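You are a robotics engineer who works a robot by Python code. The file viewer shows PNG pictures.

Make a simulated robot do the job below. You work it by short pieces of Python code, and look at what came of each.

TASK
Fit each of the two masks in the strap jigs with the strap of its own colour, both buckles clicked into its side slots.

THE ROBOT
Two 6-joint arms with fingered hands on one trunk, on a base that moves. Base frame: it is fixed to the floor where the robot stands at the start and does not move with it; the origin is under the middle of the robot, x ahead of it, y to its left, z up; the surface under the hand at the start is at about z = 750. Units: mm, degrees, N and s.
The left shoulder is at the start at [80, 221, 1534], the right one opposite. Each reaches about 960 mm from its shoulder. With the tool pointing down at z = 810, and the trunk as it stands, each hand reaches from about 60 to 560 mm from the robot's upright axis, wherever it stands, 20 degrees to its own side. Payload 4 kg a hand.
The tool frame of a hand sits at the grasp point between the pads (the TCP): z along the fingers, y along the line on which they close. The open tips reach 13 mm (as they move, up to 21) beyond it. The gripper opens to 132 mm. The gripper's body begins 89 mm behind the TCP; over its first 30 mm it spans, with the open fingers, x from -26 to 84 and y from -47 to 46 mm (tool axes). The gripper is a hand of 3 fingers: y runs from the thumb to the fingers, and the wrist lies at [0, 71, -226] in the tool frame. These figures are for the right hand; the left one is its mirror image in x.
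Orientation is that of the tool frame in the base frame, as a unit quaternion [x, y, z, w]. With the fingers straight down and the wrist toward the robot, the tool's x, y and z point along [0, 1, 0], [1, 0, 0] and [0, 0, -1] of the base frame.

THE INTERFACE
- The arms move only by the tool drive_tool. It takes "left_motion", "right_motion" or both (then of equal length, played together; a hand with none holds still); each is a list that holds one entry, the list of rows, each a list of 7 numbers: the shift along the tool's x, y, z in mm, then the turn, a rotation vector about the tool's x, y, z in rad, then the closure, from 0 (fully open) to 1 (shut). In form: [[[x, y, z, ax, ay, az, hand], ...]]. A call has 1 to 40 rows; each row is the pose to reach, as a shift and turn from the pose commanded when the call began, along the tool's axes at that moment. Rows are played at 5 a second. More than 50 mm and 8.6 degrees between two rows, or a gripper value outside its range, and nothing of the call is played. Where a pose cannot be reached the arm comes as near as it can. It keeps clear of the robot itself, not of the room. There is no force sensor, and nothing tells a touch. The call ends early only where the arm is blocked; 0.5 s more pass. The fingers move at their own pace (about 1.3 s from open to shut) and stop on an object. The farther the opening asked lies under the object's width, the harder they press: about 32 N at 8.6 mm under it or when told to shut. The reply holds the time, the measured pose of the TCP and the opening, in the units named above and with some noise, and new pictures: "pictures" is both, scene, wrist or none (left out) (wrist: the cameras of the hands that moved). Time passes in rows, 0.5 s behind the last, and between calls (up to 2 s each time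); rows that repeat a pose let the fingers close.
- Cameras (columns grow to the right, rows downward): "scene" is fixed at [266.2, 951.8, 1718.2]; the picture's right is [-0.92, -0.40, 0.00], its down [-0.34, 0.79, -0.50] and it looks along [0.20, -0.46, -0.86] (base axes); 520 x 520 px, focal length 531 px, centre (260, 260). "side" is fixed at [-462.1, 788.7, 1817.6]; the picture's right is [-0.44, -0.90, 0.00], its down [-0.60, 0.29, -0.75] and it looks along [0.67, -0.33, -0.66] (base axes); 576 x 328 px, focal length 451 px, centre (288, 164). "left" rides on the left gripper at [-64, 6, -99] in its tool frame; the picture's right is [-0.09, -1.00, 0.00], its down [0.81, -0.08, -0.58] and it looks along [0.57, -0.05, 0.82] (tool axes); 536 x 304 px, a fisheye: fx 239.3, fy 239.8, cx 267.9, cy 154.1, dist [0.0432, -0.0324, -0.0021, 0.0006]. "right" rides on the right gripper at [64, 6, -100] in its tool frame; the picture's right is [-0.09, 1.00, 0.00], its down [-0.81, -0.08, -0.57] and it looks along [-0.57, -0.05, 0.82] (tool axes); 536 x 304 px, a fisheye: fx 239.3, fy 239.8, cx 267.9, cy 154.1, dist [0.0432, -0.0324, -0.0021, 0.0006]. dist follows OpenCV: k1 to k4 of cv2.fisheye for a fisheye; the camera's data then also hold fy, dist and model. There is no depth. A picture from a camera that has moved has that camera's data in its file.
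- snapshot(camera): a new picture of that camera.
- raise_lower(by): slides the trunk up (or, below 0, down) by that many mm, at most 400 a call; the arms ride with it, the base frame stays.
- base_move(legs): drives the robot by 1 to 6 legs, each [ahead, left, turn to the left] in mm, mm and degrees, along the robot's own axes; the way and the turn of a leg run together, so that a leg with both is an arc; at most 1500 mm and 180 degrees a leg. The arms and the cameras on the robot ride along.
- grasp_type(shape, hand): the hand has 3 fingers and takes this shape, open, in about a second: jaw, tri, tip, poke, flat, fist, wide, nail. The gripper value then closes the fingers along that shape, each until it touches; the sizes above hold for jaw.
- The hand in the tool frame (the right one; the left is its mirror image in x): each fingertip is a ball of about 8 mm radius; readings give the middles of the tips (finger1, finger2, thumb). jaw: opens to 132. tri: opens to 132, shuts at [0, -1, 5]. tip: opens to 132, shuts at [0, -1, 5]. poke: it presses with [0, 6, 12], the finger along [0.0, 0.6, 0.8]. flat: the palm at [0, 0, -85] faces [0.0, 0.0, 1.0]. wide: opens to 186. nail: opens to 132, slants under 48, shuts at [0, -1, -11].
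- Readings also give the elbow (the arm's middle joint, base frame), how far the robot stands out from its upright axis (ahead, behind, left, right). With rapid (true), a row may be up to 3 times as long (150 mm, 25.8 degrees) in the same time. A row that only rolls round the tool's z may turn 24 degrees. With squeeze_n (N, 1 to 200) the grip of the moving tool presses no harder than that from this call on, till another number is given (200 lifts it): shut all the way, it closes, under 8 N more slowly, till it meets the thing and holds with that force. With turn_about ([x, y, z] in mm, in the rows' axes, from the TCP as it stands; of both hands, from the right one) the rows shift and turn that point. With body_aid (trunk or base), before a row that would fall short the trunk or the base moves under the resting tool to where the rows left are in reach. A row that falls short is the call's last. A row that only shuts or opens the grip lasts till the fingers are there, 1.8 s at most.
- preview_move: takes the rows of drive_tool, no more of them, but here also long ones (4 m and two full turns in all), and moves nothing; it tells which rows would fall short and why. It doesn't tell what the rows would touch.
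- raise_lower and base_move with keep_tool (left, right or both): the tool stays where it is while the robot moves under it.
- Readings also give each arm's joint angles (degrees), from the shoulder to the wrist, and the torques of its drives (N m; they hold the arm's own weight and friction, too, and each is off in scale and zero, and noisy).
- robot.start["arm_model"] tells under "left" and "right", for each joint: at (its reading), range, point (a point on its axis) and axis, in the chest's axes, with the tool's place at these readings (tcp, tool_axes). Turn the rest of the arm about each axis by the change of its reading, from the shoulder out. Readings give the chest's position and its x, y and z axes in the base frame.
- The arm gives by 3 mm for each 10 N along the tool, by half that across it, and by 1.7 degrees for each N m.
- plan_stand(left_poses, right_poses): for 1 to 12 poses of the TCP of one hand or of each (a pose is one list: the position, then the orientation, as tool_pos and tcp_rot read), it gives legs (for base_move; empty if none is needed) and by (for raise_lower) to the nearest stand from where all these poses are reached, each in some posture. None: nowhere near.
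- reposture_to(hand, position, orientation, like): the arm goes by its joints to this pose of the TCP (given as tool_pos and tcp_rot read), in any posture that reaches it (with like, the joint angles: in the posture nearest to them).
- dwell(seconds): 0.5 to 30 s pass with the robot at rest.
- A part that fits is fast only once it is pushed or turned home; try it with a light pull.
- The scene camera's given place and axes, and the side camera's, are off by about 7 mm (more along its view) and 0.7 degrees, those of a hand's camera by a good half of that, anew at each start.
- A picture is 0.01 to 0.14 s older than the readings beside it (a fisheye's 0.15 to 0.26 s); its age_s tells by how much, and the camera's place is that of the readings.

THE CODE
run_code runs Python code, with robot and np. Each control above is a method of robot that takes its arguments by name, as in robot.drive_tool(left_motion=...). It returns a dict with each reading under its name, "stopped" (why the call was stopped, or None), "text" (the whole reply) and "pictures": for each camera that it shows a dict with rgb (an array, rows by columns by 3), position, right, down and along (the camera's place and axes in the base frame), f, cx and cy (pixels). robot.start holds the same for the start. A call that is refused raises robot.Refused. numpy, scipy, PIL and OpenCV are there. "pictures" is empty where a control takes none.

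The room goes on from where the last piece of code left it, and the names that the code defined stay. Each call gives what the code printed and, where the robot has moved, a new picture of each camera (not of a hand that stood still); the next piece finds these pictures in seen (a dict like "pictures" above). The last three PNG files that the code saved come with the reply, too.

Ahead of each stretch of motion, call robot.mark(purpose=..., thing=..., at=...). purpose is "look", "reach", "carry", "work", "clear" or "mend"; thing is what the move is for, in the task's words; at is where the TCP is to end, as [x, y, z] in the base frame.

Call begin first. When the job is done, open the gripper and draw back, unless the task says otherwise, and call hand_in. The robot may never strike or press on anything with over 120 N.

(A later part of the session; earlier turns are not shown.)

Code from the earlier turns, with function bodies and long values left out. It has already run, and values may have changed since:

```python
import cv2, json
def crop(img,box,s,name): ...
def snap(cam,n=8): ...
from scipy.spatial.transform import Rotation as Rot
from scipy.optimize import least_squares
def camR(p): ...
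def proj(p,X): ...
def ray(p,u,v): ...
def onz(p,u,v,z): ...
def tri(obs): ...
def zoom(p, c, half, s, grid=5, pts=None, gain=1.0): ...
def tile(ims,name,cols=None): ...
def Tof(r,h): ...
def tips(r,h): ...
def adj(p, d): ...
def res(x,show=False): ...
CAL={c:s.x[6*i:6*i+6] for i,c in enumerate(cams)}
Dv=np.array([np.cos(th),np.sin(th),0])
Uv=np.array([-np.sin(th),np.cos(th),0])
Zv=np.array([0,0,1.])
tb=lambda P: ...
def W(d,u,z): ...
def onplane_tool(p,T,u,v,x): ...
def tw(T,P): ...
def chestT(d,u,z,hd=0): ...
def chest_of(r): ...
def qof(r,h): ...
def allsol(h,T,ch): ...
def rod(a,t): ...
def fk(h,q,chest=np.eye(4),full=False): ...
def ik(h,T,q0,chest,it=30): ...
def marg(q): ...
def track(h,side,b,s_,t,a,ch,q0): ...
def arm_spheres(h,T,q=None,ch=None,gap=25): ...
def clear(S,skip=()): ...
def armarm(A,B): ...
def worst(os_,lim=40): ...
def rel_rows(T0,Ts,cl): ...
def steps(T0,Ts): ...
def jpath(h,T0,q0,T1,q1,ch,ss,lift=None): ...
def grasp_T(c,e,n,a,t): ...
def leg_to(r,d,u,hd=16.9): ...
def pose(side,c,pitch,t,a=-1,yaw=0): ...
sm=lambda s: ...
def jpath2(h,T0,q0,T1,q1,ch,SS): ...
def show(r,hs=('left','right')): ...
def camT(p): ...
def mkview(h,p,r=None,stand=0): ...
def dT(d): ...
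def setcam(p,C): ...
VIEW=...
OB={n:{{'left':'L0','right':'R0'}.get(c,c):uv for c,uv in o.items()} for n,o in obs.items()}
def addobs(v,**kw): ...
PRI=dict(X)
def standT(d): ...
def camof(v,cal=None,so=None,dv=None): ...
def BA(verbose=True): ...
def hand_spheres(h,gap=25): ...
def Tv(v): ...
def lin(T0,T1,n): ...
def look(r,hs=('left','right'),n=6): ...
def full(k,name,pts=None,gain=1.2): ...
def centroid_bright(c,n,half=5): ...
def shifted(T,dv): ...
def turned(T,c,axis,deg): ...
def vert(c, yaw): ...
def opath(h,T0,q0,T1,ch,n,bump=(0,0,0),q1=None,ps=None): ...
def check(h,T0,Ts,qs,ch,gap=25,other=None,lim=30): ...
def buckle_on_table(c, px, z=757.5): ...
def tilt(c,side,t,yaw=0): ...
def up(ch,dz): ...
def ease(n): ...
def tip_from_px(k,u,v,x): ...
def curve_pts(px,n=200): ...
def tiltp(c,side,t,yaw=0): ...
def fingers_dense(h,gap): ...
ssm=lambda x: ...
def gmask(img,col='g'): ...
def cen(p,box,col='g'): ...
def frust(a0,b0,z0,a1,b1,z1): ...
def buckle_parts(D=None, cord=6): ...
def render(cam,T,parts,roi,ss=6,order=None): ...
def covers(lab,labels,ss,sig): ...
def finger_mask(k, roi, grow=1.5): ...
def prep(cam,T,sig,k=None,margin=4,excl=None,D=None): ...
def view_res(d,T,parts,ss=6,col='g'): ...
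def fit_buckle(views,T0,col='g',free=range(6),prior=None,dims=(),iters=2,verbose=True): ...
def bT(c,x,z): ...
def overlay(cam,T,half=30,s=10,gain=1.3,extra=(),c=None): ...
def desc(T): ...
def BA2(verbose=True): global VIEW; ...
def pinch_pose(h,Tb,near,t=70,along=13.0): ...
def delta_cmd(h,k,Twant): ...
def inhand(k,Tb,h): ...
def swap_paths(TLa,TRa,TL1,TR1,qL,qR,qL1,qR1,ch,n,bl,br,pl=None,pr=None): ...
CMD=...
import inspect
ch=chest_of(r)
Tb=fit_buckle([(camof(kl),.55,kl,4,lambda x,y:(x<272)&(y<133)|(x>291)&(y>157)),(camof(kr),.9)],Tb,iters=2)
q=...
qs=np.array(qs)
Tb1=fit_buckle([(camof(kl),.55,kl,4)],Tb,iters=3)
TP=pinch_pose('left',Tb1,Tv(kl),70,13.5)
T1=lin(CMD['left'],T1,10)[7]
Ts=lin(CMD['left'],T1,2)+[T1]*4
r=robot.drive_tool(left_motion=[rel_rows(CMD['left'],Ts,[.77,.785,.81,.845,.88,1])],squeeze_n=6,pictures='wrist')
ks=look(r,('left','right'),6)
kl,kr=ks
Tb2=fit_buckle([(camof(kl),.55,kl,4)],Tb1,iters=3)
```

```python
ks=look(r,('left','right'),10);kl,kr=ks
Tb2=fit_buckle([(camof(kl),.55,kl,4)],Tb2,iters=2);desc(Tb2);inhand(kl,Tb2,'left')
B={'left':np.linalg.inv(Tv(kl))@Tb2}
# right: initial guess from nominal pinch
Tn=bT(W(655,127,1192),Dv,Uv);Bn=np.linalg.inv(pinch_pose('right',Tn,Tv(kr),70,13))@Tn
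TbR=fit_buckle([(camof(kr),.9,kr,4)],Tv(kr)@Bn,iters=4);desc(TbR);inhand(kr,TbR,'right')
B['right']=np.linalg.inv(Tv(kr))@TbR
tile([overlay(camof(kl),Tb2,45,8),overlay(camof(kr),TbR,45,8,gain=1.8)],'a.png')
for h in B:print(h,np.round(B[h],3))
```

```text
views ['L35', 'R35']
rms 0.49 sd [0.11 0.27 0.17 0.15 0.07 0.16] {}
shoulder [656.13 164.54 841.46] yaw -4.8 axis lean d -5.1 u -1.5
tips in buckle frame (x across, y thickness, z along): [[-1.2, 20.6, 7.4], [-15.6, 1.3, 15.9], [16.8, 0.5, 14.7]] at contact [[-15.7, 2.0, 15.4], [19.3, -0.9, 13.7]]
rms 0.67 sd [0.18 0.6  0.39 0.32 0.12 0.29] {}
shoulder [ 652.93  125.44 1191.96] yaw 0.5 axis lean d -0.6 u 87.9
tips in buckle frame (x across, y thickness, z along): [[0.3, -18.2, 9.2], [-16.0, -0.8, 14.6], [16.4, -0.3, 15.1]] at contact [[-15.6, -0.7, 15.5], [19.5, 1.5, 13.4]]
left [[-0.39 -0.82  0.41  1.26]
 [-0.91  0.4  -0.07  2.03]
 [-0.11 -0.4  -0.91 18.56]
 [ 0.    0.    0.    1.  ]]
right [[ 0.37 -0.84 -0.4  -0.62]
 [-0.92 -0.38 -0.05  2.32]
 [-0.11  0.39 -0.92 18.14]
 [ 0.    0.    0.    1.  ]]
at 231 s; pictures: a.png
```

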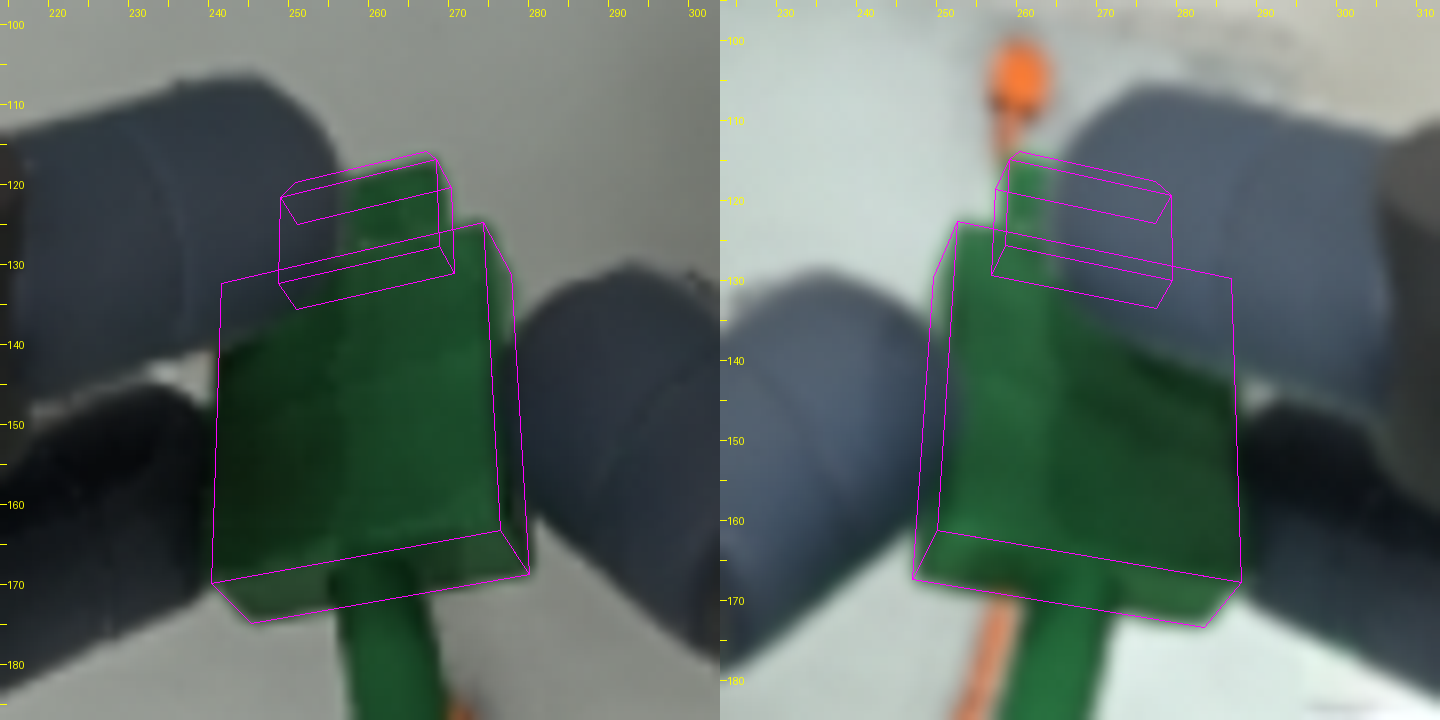

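```python
print({k:tb(np.array(v[0] if isinstance(v,tuple) else v)) for k,v in PRI.items() if k in('gRs','gLs','oLs','oRs')})
SLOT={'gR':np.array([770.3,75.1,793.5]),'gL':np.array([770.0,251.9,793.5]),'oL':np.array([770.2,7.1,793.5]),'oR':np.array([771.0,-171.0,793.5])}
def slot_pose(h,name,above,yaw=0,off=(0,0,0)):
    s=SLOT[name]+off;return bT(W(s[0],s[1],s[2]+above),Rot.from_euler('z',yaw,degrees=True).apply(Dv),Zv)@np.linalg.inv(B[h])
def bez(P,s):
    P=[np.array(p,float) for p in P]
    while len(P)>1:P=[a*(1-s)+b*s for a,b in zip(P,P[1:])]
    return P[0]
def bpath(h,T0,q0,T1,ch,n,mid,os_=lambda s:s,q1=None):
    if q1 is None:
        q1,e=ik(h,T1,q0,ch,80);assert e<1,e
    ss=ease(n);Ts,_=jpath(h,T0,q0,T1,q1,ch,np.array([os_(s) for s in ss]));qs=[];q=q0
    for s,T in zip(ss,Ts):
        T[:3,3]=bez([T0[:3,3]]+[W(*m) for m in mid]+[T1[:3,3]],s);q,e=ik(h,T,q,ch);qs.append(q)
    Ts[-1]=T1
    return Ts,np.array(qs)
ch=chest_of(r);qL,qR=qof(r,'left'),qof(r,'right')
TL1=slot_pose('left','gL',29);TR1=slot_pose('right','gR',29)
print(tb(TL1[:3,3]),tb(TR1[:3,3]))
n=22
TsL,qsL=bpath('left',CMD['left'],qL,TL1,ch,n,[(665,230,960),(780,265,1040),(775,258,900)],os_=lambda s:min(1,s*1.15))
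TsR,qsR=bpath('right',CMD['right'],qR,TR1,ch,n,[(690,70,1130),(780,55,1020),(775,68,900)],os_=lambda s:min(1,s*1.15))
SA=check('left',CMD['left'],TsL,qsL,ch,14);SB=check('right',CMD['right'],TsR,qsR,ch,14)
print([round(armarm(a,b)) for a,b in zip(SA,SB)])
for a,b,qa,qb in zip(TsL,TsR,qsL,qsR):
    pa=tw(a@B['left'],[0,0,23.4])[0];pb=tw(b@B['right'],[0,0,23.4])[0]
    print(tb(pa).round(),tb(pb).round(),round(np.linalg.norm(pa-pb)),qa.round(),qb.round(),tb((b@B['right'])[:3,2]))
pv=robot.preview_move(left_motion=[rel_rows(CMD['left'],TsL,1)],right_motion=[rel_rows(CMD['right'],TsR,1)]);print(pv['text'])
```

```text
{'oLs': array([770.17,   7.12, 793.48]), 'gLs': array([770.  , 251.94, 793.52]), 'gRs': array([770.29,  75.1 , 793.48])}
[774.39 259.46 839.05] [774.69  68.49 838.99]
left steps [19.8  0.5] joint margin 7.3 j7max 165.0 {'maskG': (11.4, 10)} 
right steps [28.5  8.3] joint margin 6.4 j7max 155.0 {'maskG': (8.8, 10)} 
[108, 103, 93, 81, 71, 68, 74, 76, 80, 88, 102, 119, 131, 141, 150, 157, 160, 160, 159, 159, 159, 159]
[653. 166. 869.] [ 654.  145. 1189.] 321 [-14.   8.  87.  33. -55. 162.] [ -42.   38.   84.  -62. -109.  154.] [-0.03  1.    0.04]
[654. 171. 878.] [ 657.  139. 1183.] 307 [-13.   8.  88.  33. -56. 162.] [ -42.   37.   86.  -60. -108.  153.] [-0.05  1.    0.06]
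[657. 178. 890.] [ 661.  132. 1175.] 289 [-12.   8.  90.  33. -58. 163.] [ -40.   36.   87.  -57. -108.  151.] [-0.08  0.99  0.09]
[661. 186. 904.] [ 668.  123. 1163.] 267 [-11.   9.  92.  33. -61. 163.] [ -39.   35.   89.  -53. -107.  150.] [-0.11  0.99  0.13]
[668. 194. 919.] [ 676.  114. 1149.] 244 [-10.  10.  93.  33. -64. 164.] [ -37.   34.   90.  -47. -106.  148.] [-0.15  0.97  0.18]
[677. 204. 934.] [ 685.  105. 1132.] 222 [ -9.  12.  93.  33. -66. 164.] [ -34.   33.   90.  -41. -105.  147.] [-0.18  0.95  0.25]
[688. 213. 948.] [ 696.   96. 1113.] 202 [ -7.  14.  93.  33. -69. 165.] [ -31.   33.   90.  -34. -103.  147.] [-0.19  0.92  0.33]
[700. 221. 959.] [ 708.   89. 1092.] 187 [ -6.  16.  92.  34. -70. 165.] [ -28.   32.   90.  -27. -101.  147.] [-0.2   0.88  0.42]
[713. 229. 967.] [ 719.   83. 1068.] 178 [ -5.  18.  90.  34. -71. 165.] [-25.  32.  88. -19. -99. 147.] [-0.2   0.83  0.53]
[725. 235. 970.] [ 731.   79. 1044.] 173 [ -4.  20.  88.  34. -71. 164.] [-21.  32.  86. -10. -96. 148.] [-0.18  0.76  0.63]
[737. 241. 968.] [ 741.   76. 1019.] 173 [ -3.  22.  85.  35. -71. 163.] [-17.  32.  83.  -2. -92. 150.] [-0.15  0.67  0.72]
[747. 245. 961.] [750.  74. 993.] 174 [ -3.  23.  81.  36. -70. 162.] [-14.  32.  80.   5. -87. 151.] [-0.11  0.58  0.81]
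[755. 248. 950.] [757.  73. 969.] 176 [ -2.  24.  77.  36. -68. 161.] [-10.  31.  76.  13. -82. 152.] [-0.08  0.47  0.88]
[761. 250. 936.] [762.  73. 945.] 177 [ -2.  25.  74.  37. -66. 159.] [ -7.  30.  73.  19. -77. 153.] [-0.04  0.35  0.93]
[766. 251. 920.] [766.  73. 924.] 178 [ -2.  26.  70.  38. -64. 158.] [ -5.  29.  69.  26. -71. 154.] [-0.02  0.24  0.97]
[768. 251. 904.] [768.  73. 904.] 178 [ -2.  27.  66.  39. -61. 156.] [ -2.  28.  66.  32. -66. 154.] [-0.    0.13  0.99]
[770. 252. 888.] [770.  74. 888.] 178 [ -2.  27.  63.  40. -59. 154.] [ -1.  27.  64.  37. -61. 155.] [0.   0.03 1.  ]
[770. 252. 874.] [770.  74. 874.] 177 [ -2.  28.  59.  41. -57. 152.] [ -0.  27.  61.  39. -58. 154.] [-0. -0.  1.]
[770. 252. 863.] [770.  75. 863.] 177 [ -2.  28.  57.  42. -55. 150.] [ -0.  27.  59.  40. -56. 152.] [-0. -0.  1.]
[770. 252. 855.] [770.  75. 854.] 177 [ -2.  29.  55.  43. -54. 149.] [ -0.  28.  57.  41. -55. 151.] [-0. -0.  1.]
[770. 252. 849.] [770.  75. 849.] 177 [ -2.  29.  53.  43. -53. 148.] [ -0.  28.  55.  41. -54. 150.] [-0. -0.  1.]
[770. 252. 846.] [770.  75. 846.] 177 [ -2.  29.  53.  44. -53. 147.] [ -0.  28.  55.  42. -53. 150.] [-0. -0.  1.]
every row is in reach
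left fingertips at the last pose, as now bent (base frame): [[657.0, 482.0, 831.0], [649.0, 460.0, 839.0], [681.0, 468.0, 838.0]]
right fingertips at the last pose, as now bent (base frame): [[721.0, 276.0, 831.0], [700.0, 289.0, 838.0], [732.0, 299.0, 837.0]]
at 231 s; pictures: scene, side
```

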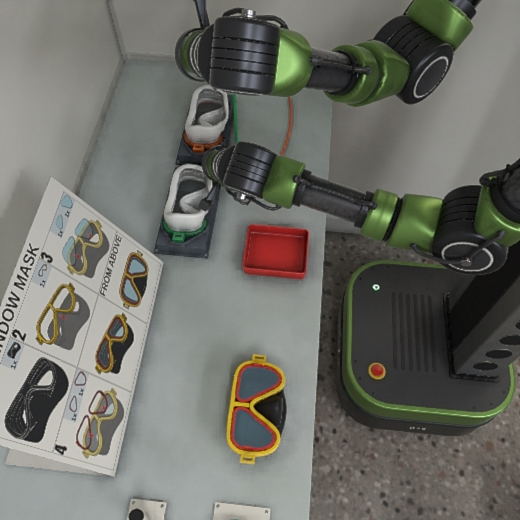

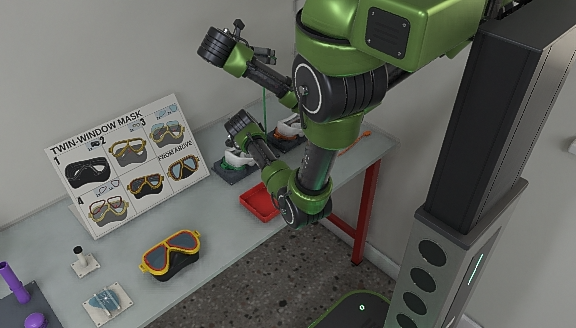

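```python
n=26
TsL,qsL=bpath('left',CMD['left'],qL,TL1,ch,n,[(665,230,960),(780,265,1040),(775,258,900)],os_=lambda s:min(1,s*1.15))
TsR,qsR=bpath('right',CMD['right'],qR,TR1,ch,n,[(690,70,1130),(780,55,1020),(775,68,900)],os_=lambda s:min(1,s*1.15))
print(steps(CMD['right'],TsR))
robot.mark(purpose='carry',thing='green strap to the green mask',at=[float(x) for x in TL1[:3,3]])
r=robot.drive_tool(left_motion=[rel_rows(CMD['left'],TsL,1)],right_motion=[rel_rows(CMD['right'],TsR,1)],pictures='both');CMD={'left':TL1,'right':TR1}
show(r)
ks=look(r,('left','right'),8);kl,kr=ks
def slotpts(name):
    s=SLOT[name];return np.array([W(s[0]+a*6.9,s[1]+b*2.35,s[2]) for a,b in((1,1),(1,-1),(-1,-1),(-1,1))])
full(kl,'l.png',slotpts('gL'));full(kr,'r.png',slotpts('gR'))
```

```text
(np.float64(24.126359100299684), np.float64(6.979520167367977))
t 236.6 stopped None chest [ 114.96  168.87 1436.2 ]
left tcp [774.   257.21 837.9 ] gap 14.8 tips [[-11.9, 10.5, 3.5], [12.8, 15.8, 5.3], [0.2, -14.0, 3.1]] q [ -2.   27.9  54.9  43.4 -53.4 148. ] tq [-0.37 20.5   7.26  0.64  0.28  0.05]
right tcp [774.97  66.38 837.7 ] gap 12.6 tips [[11.1, 8.6, 2.7], [-11.3, 16.3, 5.4], [0.3, -13.4, 3.5]] q [  0.1  27.1  56.2  41.9 -54.3 149.5] tq [-0.93 18.56  7.35  0.36  0.37  0.05]
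views ['L36', 'R36']
at 237 s; pictures: scene, right, left, side, l.png, r.png
```

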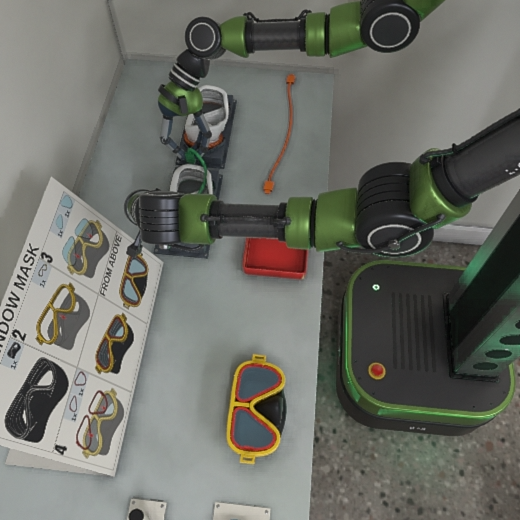

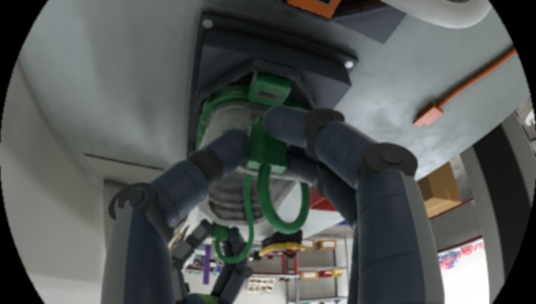

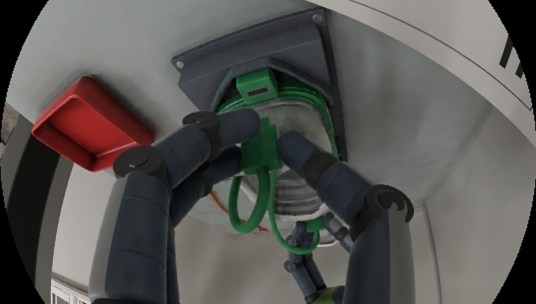

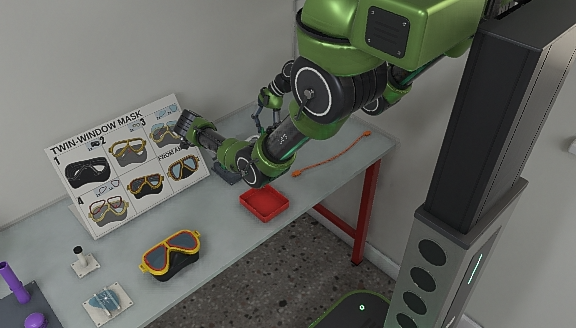

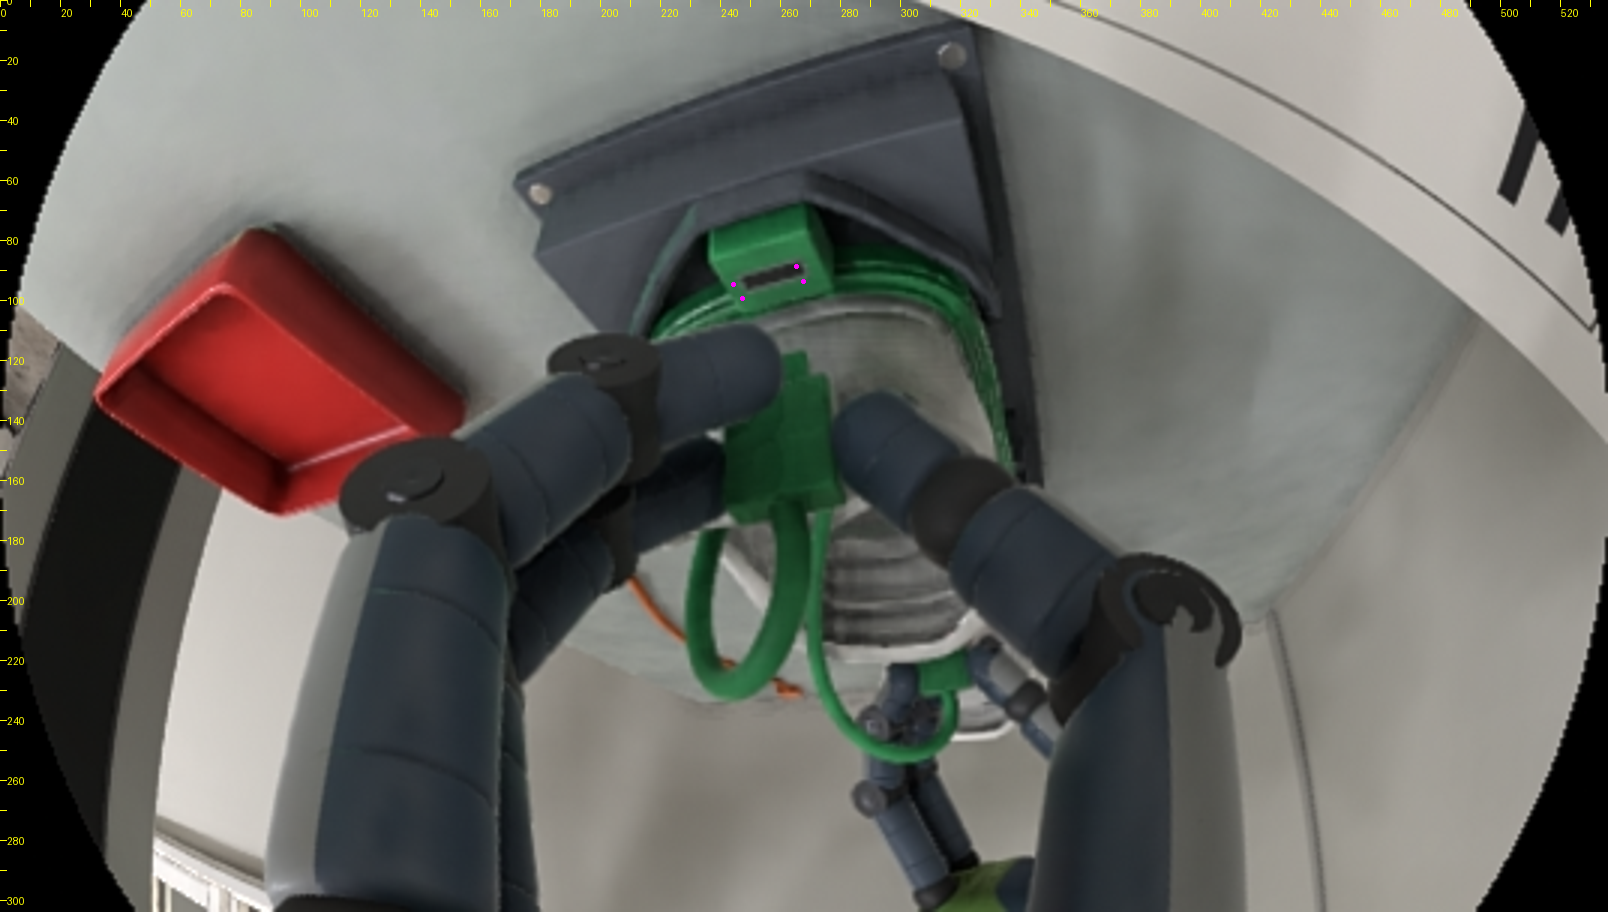

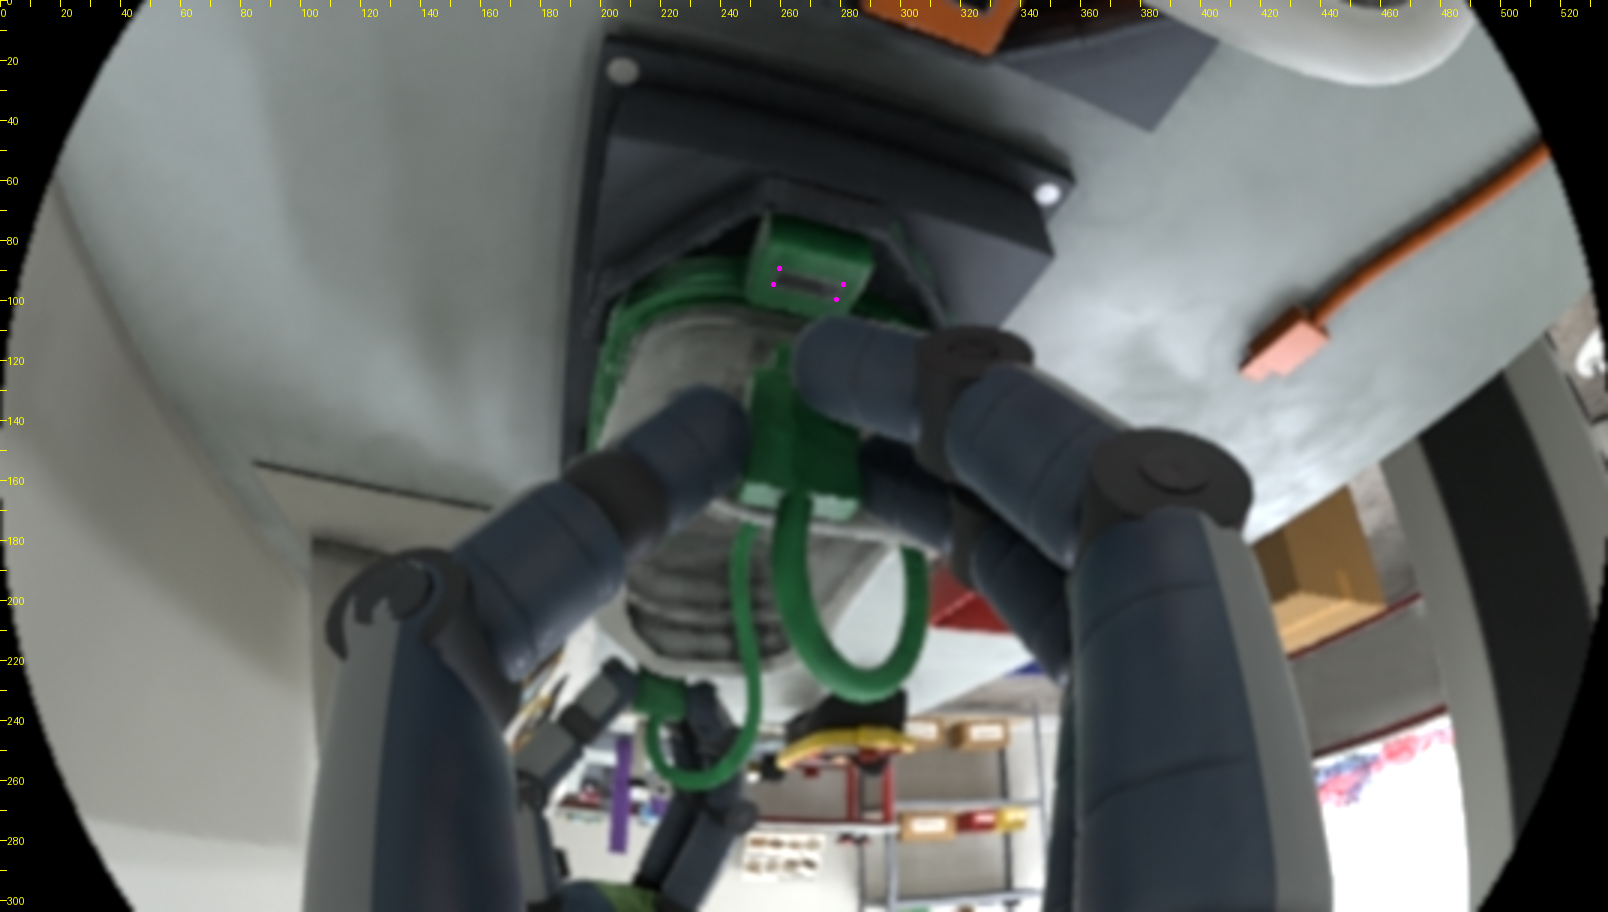

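```python
ks=look(r,('left','right'),12);kl,kr=ks
TbL=fit_buckle([(camof(kl),.55,kl,3)],Tv(kl)@B['left'],iters=3);desc(TbL);inhand(kl,TbL,'left')
TbR=fit_buckle([(camof(kr),.9,kr,3)],Tv(kr)@B['right'],iters=3);desc(TbR);inhand(kr,TbR,'right')
desc(Tv(kl)@B['left']);desc(Tv(kr)@B['right'])
tile([overlay(camof(kl),TbL,45,8,gain=1.6),overlay(camof(kr),TbR,45,8,gain=1.8)],'a.png')
tile([zoom(camof(kl),(257,90),26,15,pts=proj(camof(kl),slotpts('gL')),gain=1.6),zoom(camof(kr),(269,92),26,15,pts=proj(camof(kr),slotpts('gR')),gain=1.8)],'b.png')
```

```text
views ['L37', 'R37']
rms 0.70 sd [0.17 0.56 0.36 0.26 0.11 0.25] {}
shoulder [771.47 250.36 821.7 ] yaw -1.8 axis lean d 1.6 u -1.2
tips in buckle frame (x across, y thickness, z along): [[-1.5, 20.6, 7.6], [-16.1, 1.4, 15.6], [16.4, 1.5, 15.4]] at contact [[-16.1, 2.2, 15.1], [19.0, 0.0, 14.5]]
rms 0.55 sd [0.19 0.64 0.45 0.21 0.12 0.28] {}
shoulder [771.78  72.7  822.52] yaw -0.5 axis lean d 0.2 u -1.6
tips in buckle frame (x across, y thickness, z along): [[-0.5, -16.3, 8.5], [-16.3, 0.6, 14.1], [15.6, 1.8, 12.7]] at contact [[-16.5, 1.3, 14.3], [18.6, 3.7, 12.2]]
shoulder [771.54 250.56 821.9 ] yaw -0.5 axis lean d -0.1 u 0.1
shoulder [770.9   74.43 821.41] yaw 0.0 axis lean d 0.0 u -0.2
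at 237 s; pictures: a.png, b.png
```

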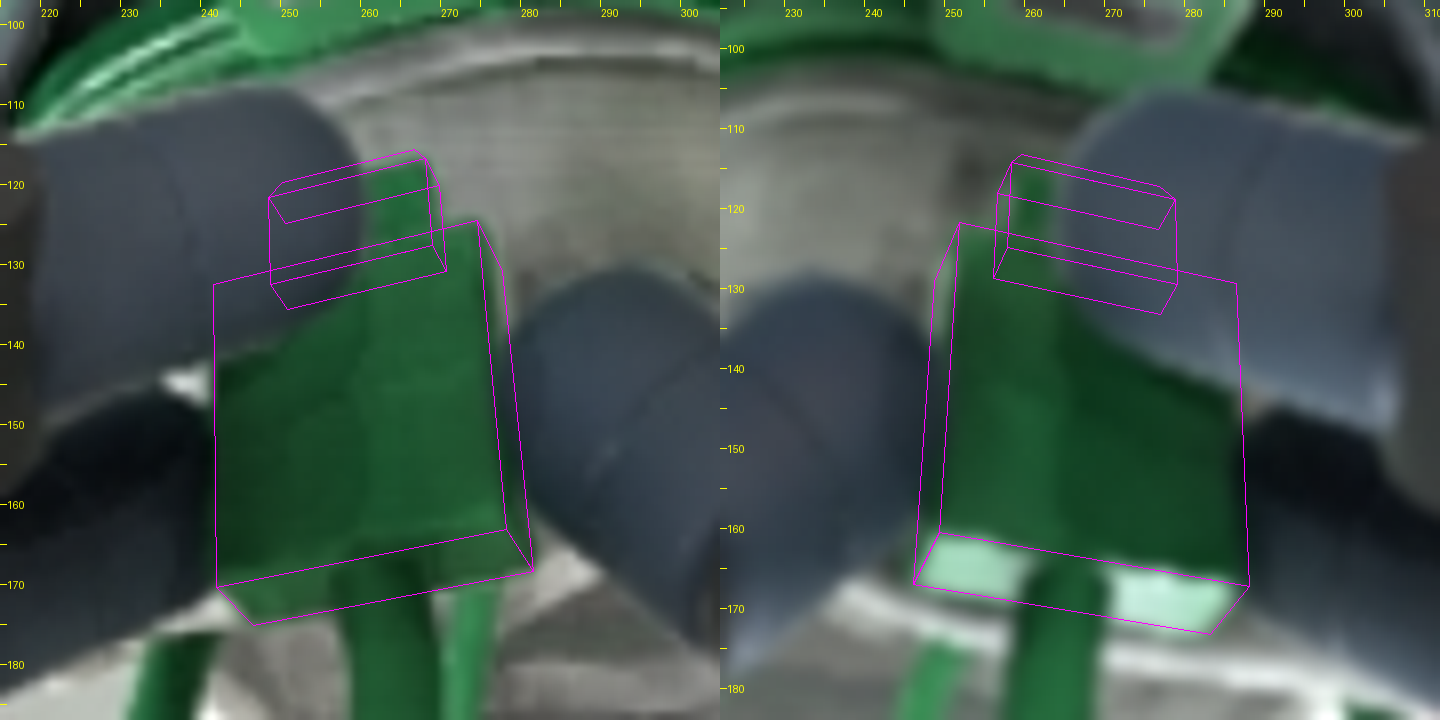

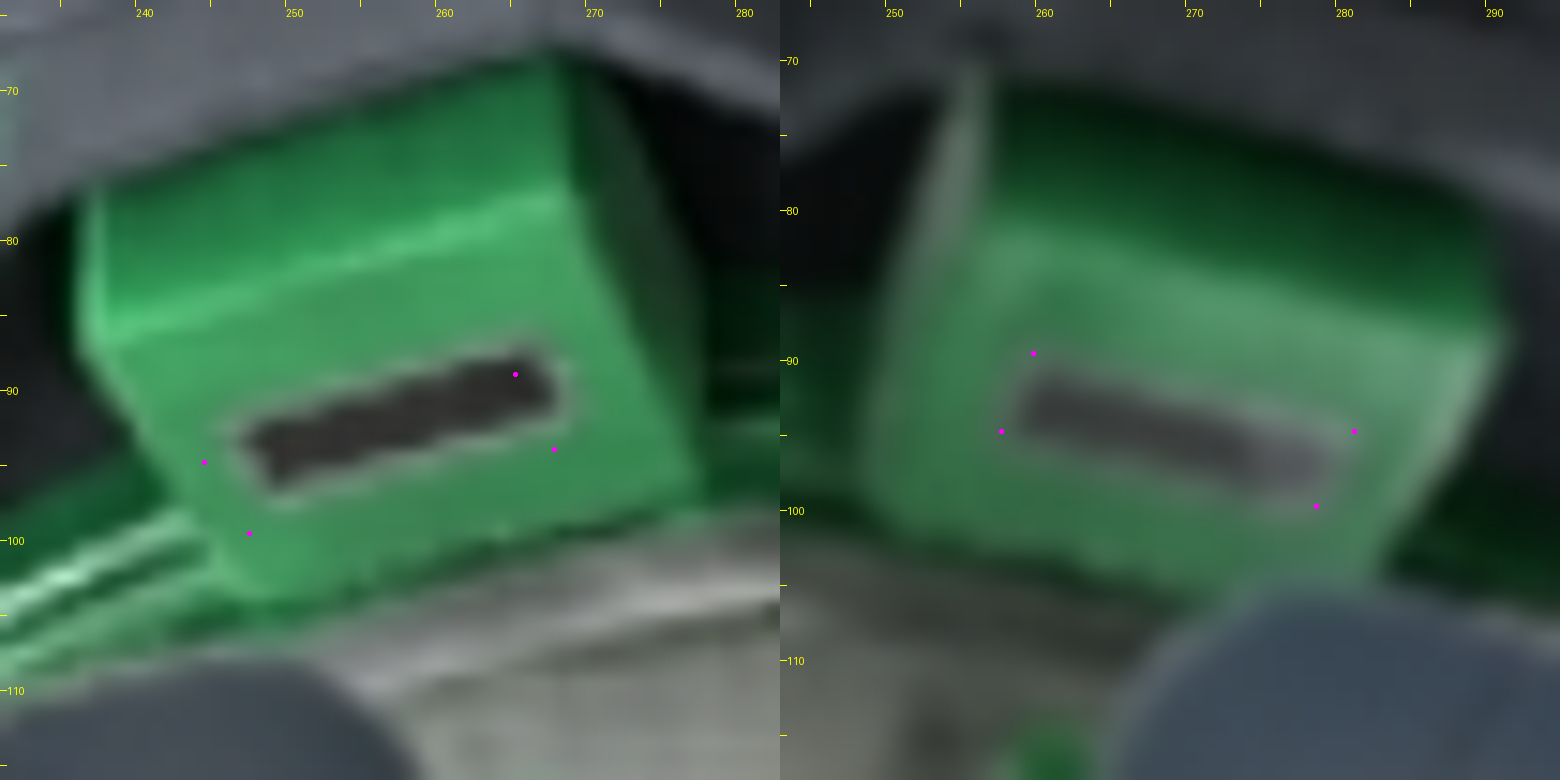

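```python
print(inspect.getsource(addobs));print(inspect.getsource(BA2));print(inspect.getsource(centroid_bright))
print({k:tb(v).round(1).tolist() for k,v in PRI.items()})
from collections import Counter
print(type(OB),len(OB));print(OB[:3] if isinstance(OB,list) else list(OB.items())[:3])
for k in (kl,kr):
    c=camof(k);print(k,{n:proj(c,P_)[0].round(1).tolist() for n,P_ in PRI.items() if 0<proj(c,P_)[0][0]<536 and 0<proj(c,P_)[0][1]<304})
```

```text
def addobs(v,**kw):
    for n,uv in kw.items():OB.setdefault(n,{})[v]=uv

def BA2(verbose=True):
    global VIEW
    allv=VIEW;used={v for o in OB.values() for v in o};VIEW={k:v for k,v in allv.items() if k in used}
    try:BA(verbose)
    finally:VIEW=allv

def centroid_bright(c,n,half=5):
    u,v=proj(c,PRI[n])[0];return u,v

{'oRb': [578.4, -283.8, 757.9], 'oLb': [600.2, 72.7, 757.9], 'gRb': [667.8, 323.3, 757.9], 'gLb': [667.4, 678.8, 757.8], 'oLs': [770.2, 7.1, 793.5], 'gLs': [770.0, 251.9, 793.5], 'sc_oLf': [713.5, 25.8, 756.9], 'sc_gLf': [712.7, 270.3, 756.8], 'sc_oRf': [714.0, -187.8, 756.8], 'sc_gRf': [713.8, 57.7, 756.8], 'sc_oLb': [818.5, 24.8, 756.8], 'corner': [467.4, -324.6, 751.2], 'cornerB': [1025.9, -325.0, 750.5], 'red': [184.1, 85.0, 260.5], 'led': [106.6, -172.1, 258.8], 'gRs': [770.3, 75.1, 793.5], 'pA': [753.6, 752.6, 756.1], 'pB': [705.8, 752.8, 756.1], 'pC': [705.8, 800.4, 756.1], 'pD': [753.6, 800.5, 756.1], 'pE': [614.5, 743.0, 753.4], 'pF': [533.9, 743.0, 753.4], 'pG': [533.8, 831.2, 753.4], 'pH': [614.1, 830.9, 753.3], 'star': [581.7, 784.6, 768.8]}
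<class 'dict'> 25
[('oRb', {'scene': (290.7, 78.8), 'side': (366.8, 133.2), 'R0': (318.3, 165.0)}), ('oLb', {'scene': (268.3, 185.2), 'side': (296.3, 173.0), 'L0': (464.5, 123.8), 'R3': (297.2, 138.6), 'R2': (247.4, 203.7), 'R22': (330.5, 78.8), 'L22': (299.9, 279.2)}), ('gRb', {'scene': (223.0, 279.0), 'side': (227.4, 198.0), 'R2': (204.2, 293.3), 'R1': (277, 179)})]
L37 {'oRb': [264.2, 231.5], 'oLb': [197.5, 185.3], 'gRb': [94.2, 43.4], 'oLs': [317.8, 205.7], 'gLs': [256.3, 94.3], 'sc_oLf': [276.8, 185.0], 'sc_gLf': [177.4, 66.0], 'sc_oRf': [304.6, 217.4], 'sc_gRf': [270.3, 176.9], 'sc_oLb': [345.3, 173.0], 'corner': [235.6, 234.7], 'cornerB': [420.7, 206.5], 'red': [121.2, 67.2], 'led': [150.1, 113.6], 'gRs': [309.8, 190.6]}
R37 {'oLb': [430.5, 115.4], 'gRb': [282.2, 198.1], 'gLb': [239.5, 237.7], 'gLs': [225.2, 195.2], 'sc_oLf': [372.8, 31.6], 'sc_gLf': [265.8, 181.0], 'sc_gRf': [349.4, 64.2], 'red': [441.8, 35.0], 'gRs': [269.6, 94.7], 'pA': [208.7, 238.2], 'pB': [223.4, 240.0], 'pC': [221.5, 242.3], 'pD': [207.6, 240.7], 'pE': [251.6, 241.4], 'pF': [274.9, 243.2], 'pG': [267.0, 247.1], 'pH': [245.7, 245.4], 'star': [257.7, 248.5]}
at 237 s; pictures: none, as the robot has not moved
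```

```python
def blob(p,c,half=7,dark=False,ch=None):
    I=np.asarray(p['rgb'],float);I=I.mean(2) if ch is None else ch(I)
    for it in range(3):
        hx,hy=(half,half) if np.isscalar(half) else half
        x0,y0=int(c[0]-hx),int(c[1]-hy);Wn=I[max(y0,0):y0+2*hy+1,x0:x0+2*hx+1];y0=max(y0,0)
        if dark:Wn=-Wn
        bg=np.median(np.r_[Wn[0],Wn[-1],Wn[:,0],Wn[:,-1]]);top=np.percentile(Wn,93)
        m=np.clip(((Wn-bg)/(top-bg)-.3)/.4,0,1);nl,lab=cv2.connectedComponents((m>0).astype(np.uint8));l=np.argmax([0]+[m[lab==i].sum() for i in range(1,nl)]);m=m*(lab==l)
        ys,xs=np.mgrid[y0:y0+Wn.shape[0],x0:x0+Wn.shape[1]]+.5;c=((m*xs).sum()/m.sum(),(m*ys).sum()/m.sum())
    return round(float(c[0]),2),round(float(c[1]),2)
gch=lambda I:(I[...,1]-(I[...,0]+I[...,2])/2)
pl,pr=VIEW[kl]['p'],VIEW[kr]['p']
oL=dict(sc_gLf=blob(pl,(180,64.4),6),sc_gLb=blob(pl,(317,18.3),7),gLs=blob(pl,(257.6,92),(13,8),True,gch))
oR=dict(sc_gRf=blob(pr,(349.2,64.5),7),sc_gRb=blob(pr,(207.6,23.5),7),gRs=blob(pr,(269.3,95),(13,8),True,gch))
print(oL,oR)
for k,o in((kl,oL),(kr,oR)):
    for n_,uv in o.items():print(n_,tb(onz(camof(k),uv[0],uv[1],793.5 if n_[0]=='g' else 756.8)))
```

```text
{'sc_gLf': (179.85, 64.66), 'sc_gLb': (317.23, 17.41), 'gLs': (257.83, 92.03)} {'sc_gRf': (349.46, 64.8), 'sc_gRb': (207.4, 23.47), 'gRs': (269.45, 95.15)}
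sc_gLf [715.18 270.52 756.8 ]
sc_gLb [819.2  271.14 756.8 ]
gLs [771.65 253.46 793.5 ]
sc_gRf [713.43  58.16 756.8 ]
sc_gRb [818.71  57.98 756.8 ]
gRs [770.24  75.47 793.5 ]
at 237 s; pictures: none, as the robot has not moved
```

```python
addobs(kl,**oL);addobs(kr,**oR)
PRI['sc_gLb']=W(818.5,270.5,756.8);PRI['sc_gRb']=W(818.7,58,756.8)
import copy
CALold=copy.deepcopy(CAL);PRIold=copy.deepcopy(PRI)
def pnp(k,obs,pts,sp=0.8,sa=0.1,sm=0.4,spx=0.3):
    """per-view pose offset with soft map points"""
    ns=list(obs);V=VIEW[k]
    def f(x):
        c=camof(k,dv=x[:6]);P_=np.array([pts[n] for n in ns])+x[6:].reshape(-1,3)
        return np.r_[((proj(c,P_)-np.array([obs[n] for n in ns]))/spx).ravel(),x[:3]/sp,np.degrees(x[3:6])/sa,x[6:]/sm]
    s=least_squares(f,np.zeros(6+3*len(ns)),x_scale='jac');V['d']=s.x[:6]
    out={n:pts[n]+d for n,d in zip(ns,s.x[6:].reshape(-1,3))}
    print(k,'shift',tb(Tv(k)[:3,3]-V['T'][:3,3]),'turn',np.degrees(s.x[3:6]),'chi2 %.1f'%(2*s.cost),{n:tb(p).round(1).tolist() for n,p in out.items()});return out
JIG={}
for nm,uc in(('g',164.0),('o',-81.0)):
    for sd_,sg in(('L',1),('R',-1)):
        JIG['sc_'+nm+sd_+'f']=W(713.6,uc+sg*106.5,756.8);JIG['sc_'+nm+sd_+'b']=W(818.6,uc+sg*106.5,756.8);JIG[nm+sd_+'s']=W(770.2,uc+sg*88.3,793.5)
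PL_=pnp(kl,oL,JIG);PR_=pnp(kr,oR,JIG)
for h,k,P_,n_ in(('left',kl,PL_,'gLs'),('right',kr,PR_,'gRs')):
    Tb_=Tv(k)@B[h];print(h,'tongue tip - slot',tb(tw(Tb_,[0,0,-9.2])[0]-P_[n_]));desc(Tb_);print('cmd-meas',tb(CMD[h][:3,3]-Tv(k)[:3,3]))
```

```text
L37 shift [0.2  1.32 0.83] turn [-0.02 -0.    0.02] chi2 4.2 {'sc_gLf': [713.8, 270.2, 756.8], 'sc_gLb': [818.5, 270.6, 756.7], 'gLs': [770.4, 252.4, 793.3]}
R37 shift [ 0.54  0.99 -0.07] turn [-0.    0.01 -0.01] chi2 1.5 {'sc_gRf': [713.6, 57.7, 756.9], 'sc_gRb': [818.7, 57.6, 756.9], 'gRs': [770.2, 75.5, 793.3]}
left tongue tip - slot [ 0.35 -1.83 20.28]
shoulder [770.72 250.63 822.78] yaw -0.5 axis lean d -0.1 u 0.1
cmd-meas [-0.76  1.29 -0.27]
right tongue tip - slot [ 0.72 -1.29 18.91]
shoulder [770.89  74.15 821.41] yaw 0.1 axis lean d 0.0 u -0.2
cmd-meas [-0.61  1.02  1.12]
at 237 s; pictures: none, as the robot has not moved
```

```python
TL1=shifted(CMD['left'],(-0.35,1.8,-17.0));TR1=shifted(CMD['right'],(-0.9,1.7,-16.0))
robot.mark(purpose='carry',thing='green strap buckles to the side slots',at=[float(x) for x in TL1[:3,3]])
r=robot.drive_tool(left_motion=[rel_rows(CMD['left'],lin(CMD['left'],TL1,4),1)],right_motion=[rel_rows(CMD['right'],lin(CMD['right'],TR1,4),1)]);CMD={'left':TL1,'right':TR1}
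show(r)
def bolts(k,names,pts=JIG,half=7):
    o={};c=camof(k)
    for n_ in names:
        uv=proj(c,pts[n_])[0]
        if 8<uv[0]<528 and 8<uv[1]<296:o[n_]=blob(VIEW[k]['p'],uv,half)
    return o
def slotview(k,h,P,half=36,s=10,gain=1.7,Tb=None):
    Tb=Tv(k)@B[h] if Tb is None else Tb
    sl=bT(P,Dv,Zv);q=np.array([[a*6.9,b*2.35,0] for a,b in((1,1),(1,-1),(-1,-1),(-1,1))])
    return overlay(camof(k),Tb,half,s,gain,extra=[(sl,[(q,[(0,1,2,3)])],(255,255,0))],c=proj(camof(k),tw(Tb,[0,0,-2]))[0])
ks=look(r,('left','right'),10);kl,kr=ks
oL=bolts(kl,['sc_gLf','sc_gLb']);oR=bolts(kr,['sc_gRf','sc_gRb']);print(oL,oR)
JIG.update(PL_);JIG.update(PR_)
pnp(kl,oL,JIG,sm=.15);pnp(kr,oR,JIG,sm=.15)
for h,k,n_ in(('left',kl,'gLs'),('right',kr,'gRs')):
    Tb_=Tv(k)@B[h];print(h,'tongue tip - slot',tb(tw(Tb_,[0,0,-9.2])[0]-JIG[n_]));desc(Tb_);print('cmd-meas',tb(CMD[h][:3,3]-Tv(k)[:3,3]))
tile([slotview(kl,'left',JIG['gLs']),slotview(kr,'right',JIG['gRs'])],'a.png')
tile([zoom(camof(kl),(260,120),30,13,gain=1.7),zoom(camof(kr),(265,120),30,13,gain=1.9)],'b.png')
```

```text
t 237.9 stopped None chest [ 115.08  168.94 1436.2 ]
left tcp [775.48 259.68 823.3 ] gap 14.8 tips [[-11.9, 10.5, 3.5], [12.8, 15.8, 5.3], [0.2, -14.0, 3.1]] q [ -1.8  28.8  50.6  45.4 -51.2 144.8] tq [-0.56 20.71  7.61  0.71  0.23 -0.03]
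right tcp [774.53  68.4  823.5 ] gap 12.6 tips [[11.1, 8.6, 2.7], [-11.3, 16.3, 5.4], [0.3, -13.4, 3.5]] q [ -0.1  27.7  52.7  43.2 -52.  147.3] tq [-0.33 19.06  7.17  0.54  0.38 -0.02]
views ['L38', 'R38']
{'sc_gLf': (160.77, 92.36), 'sc_gLb': (322.69, 31.61)} {'sc_gRf': (353.69, 74.38), 'sc_gRb': (200.89, 30.75)}
L38 shift [  2.39  -7.06 -13.59] turn [ 0.36 -0.01  0.43] chi2 637.6 {'sc_gLf': [713.0, 270.0, 757.6], 'sc_gLb': [819.1, 271.1, 756.5]}
R38 shift [0.37 1.77 0.11] turn [ 0.   -0.   -0.03] chi2 0.9 {'sc_gRf': [713.6, 57.7, 757.0], 'sc_gRb': [818.7, 57.6, 756.8]}
left tongue tip - slot [ 2.4  -7.41 -9.5 ]
shoulder [772.7  245.07 793.  ] yaw -0.7 axis lean d -0.5 u 0.3
cmd-meas [-2.99  8.61 12.49]
right tongue tip - slot [-0.66  0.96  4.5 ]
shoulder [769.52  76.39 806.99] yaw 0.1 axis lean d 0.1 u -0.2
cmd-meas [-0.17  0.46 -0.45]
at 238 s; pictures: scene, right, left, side, a.png, b.png
```

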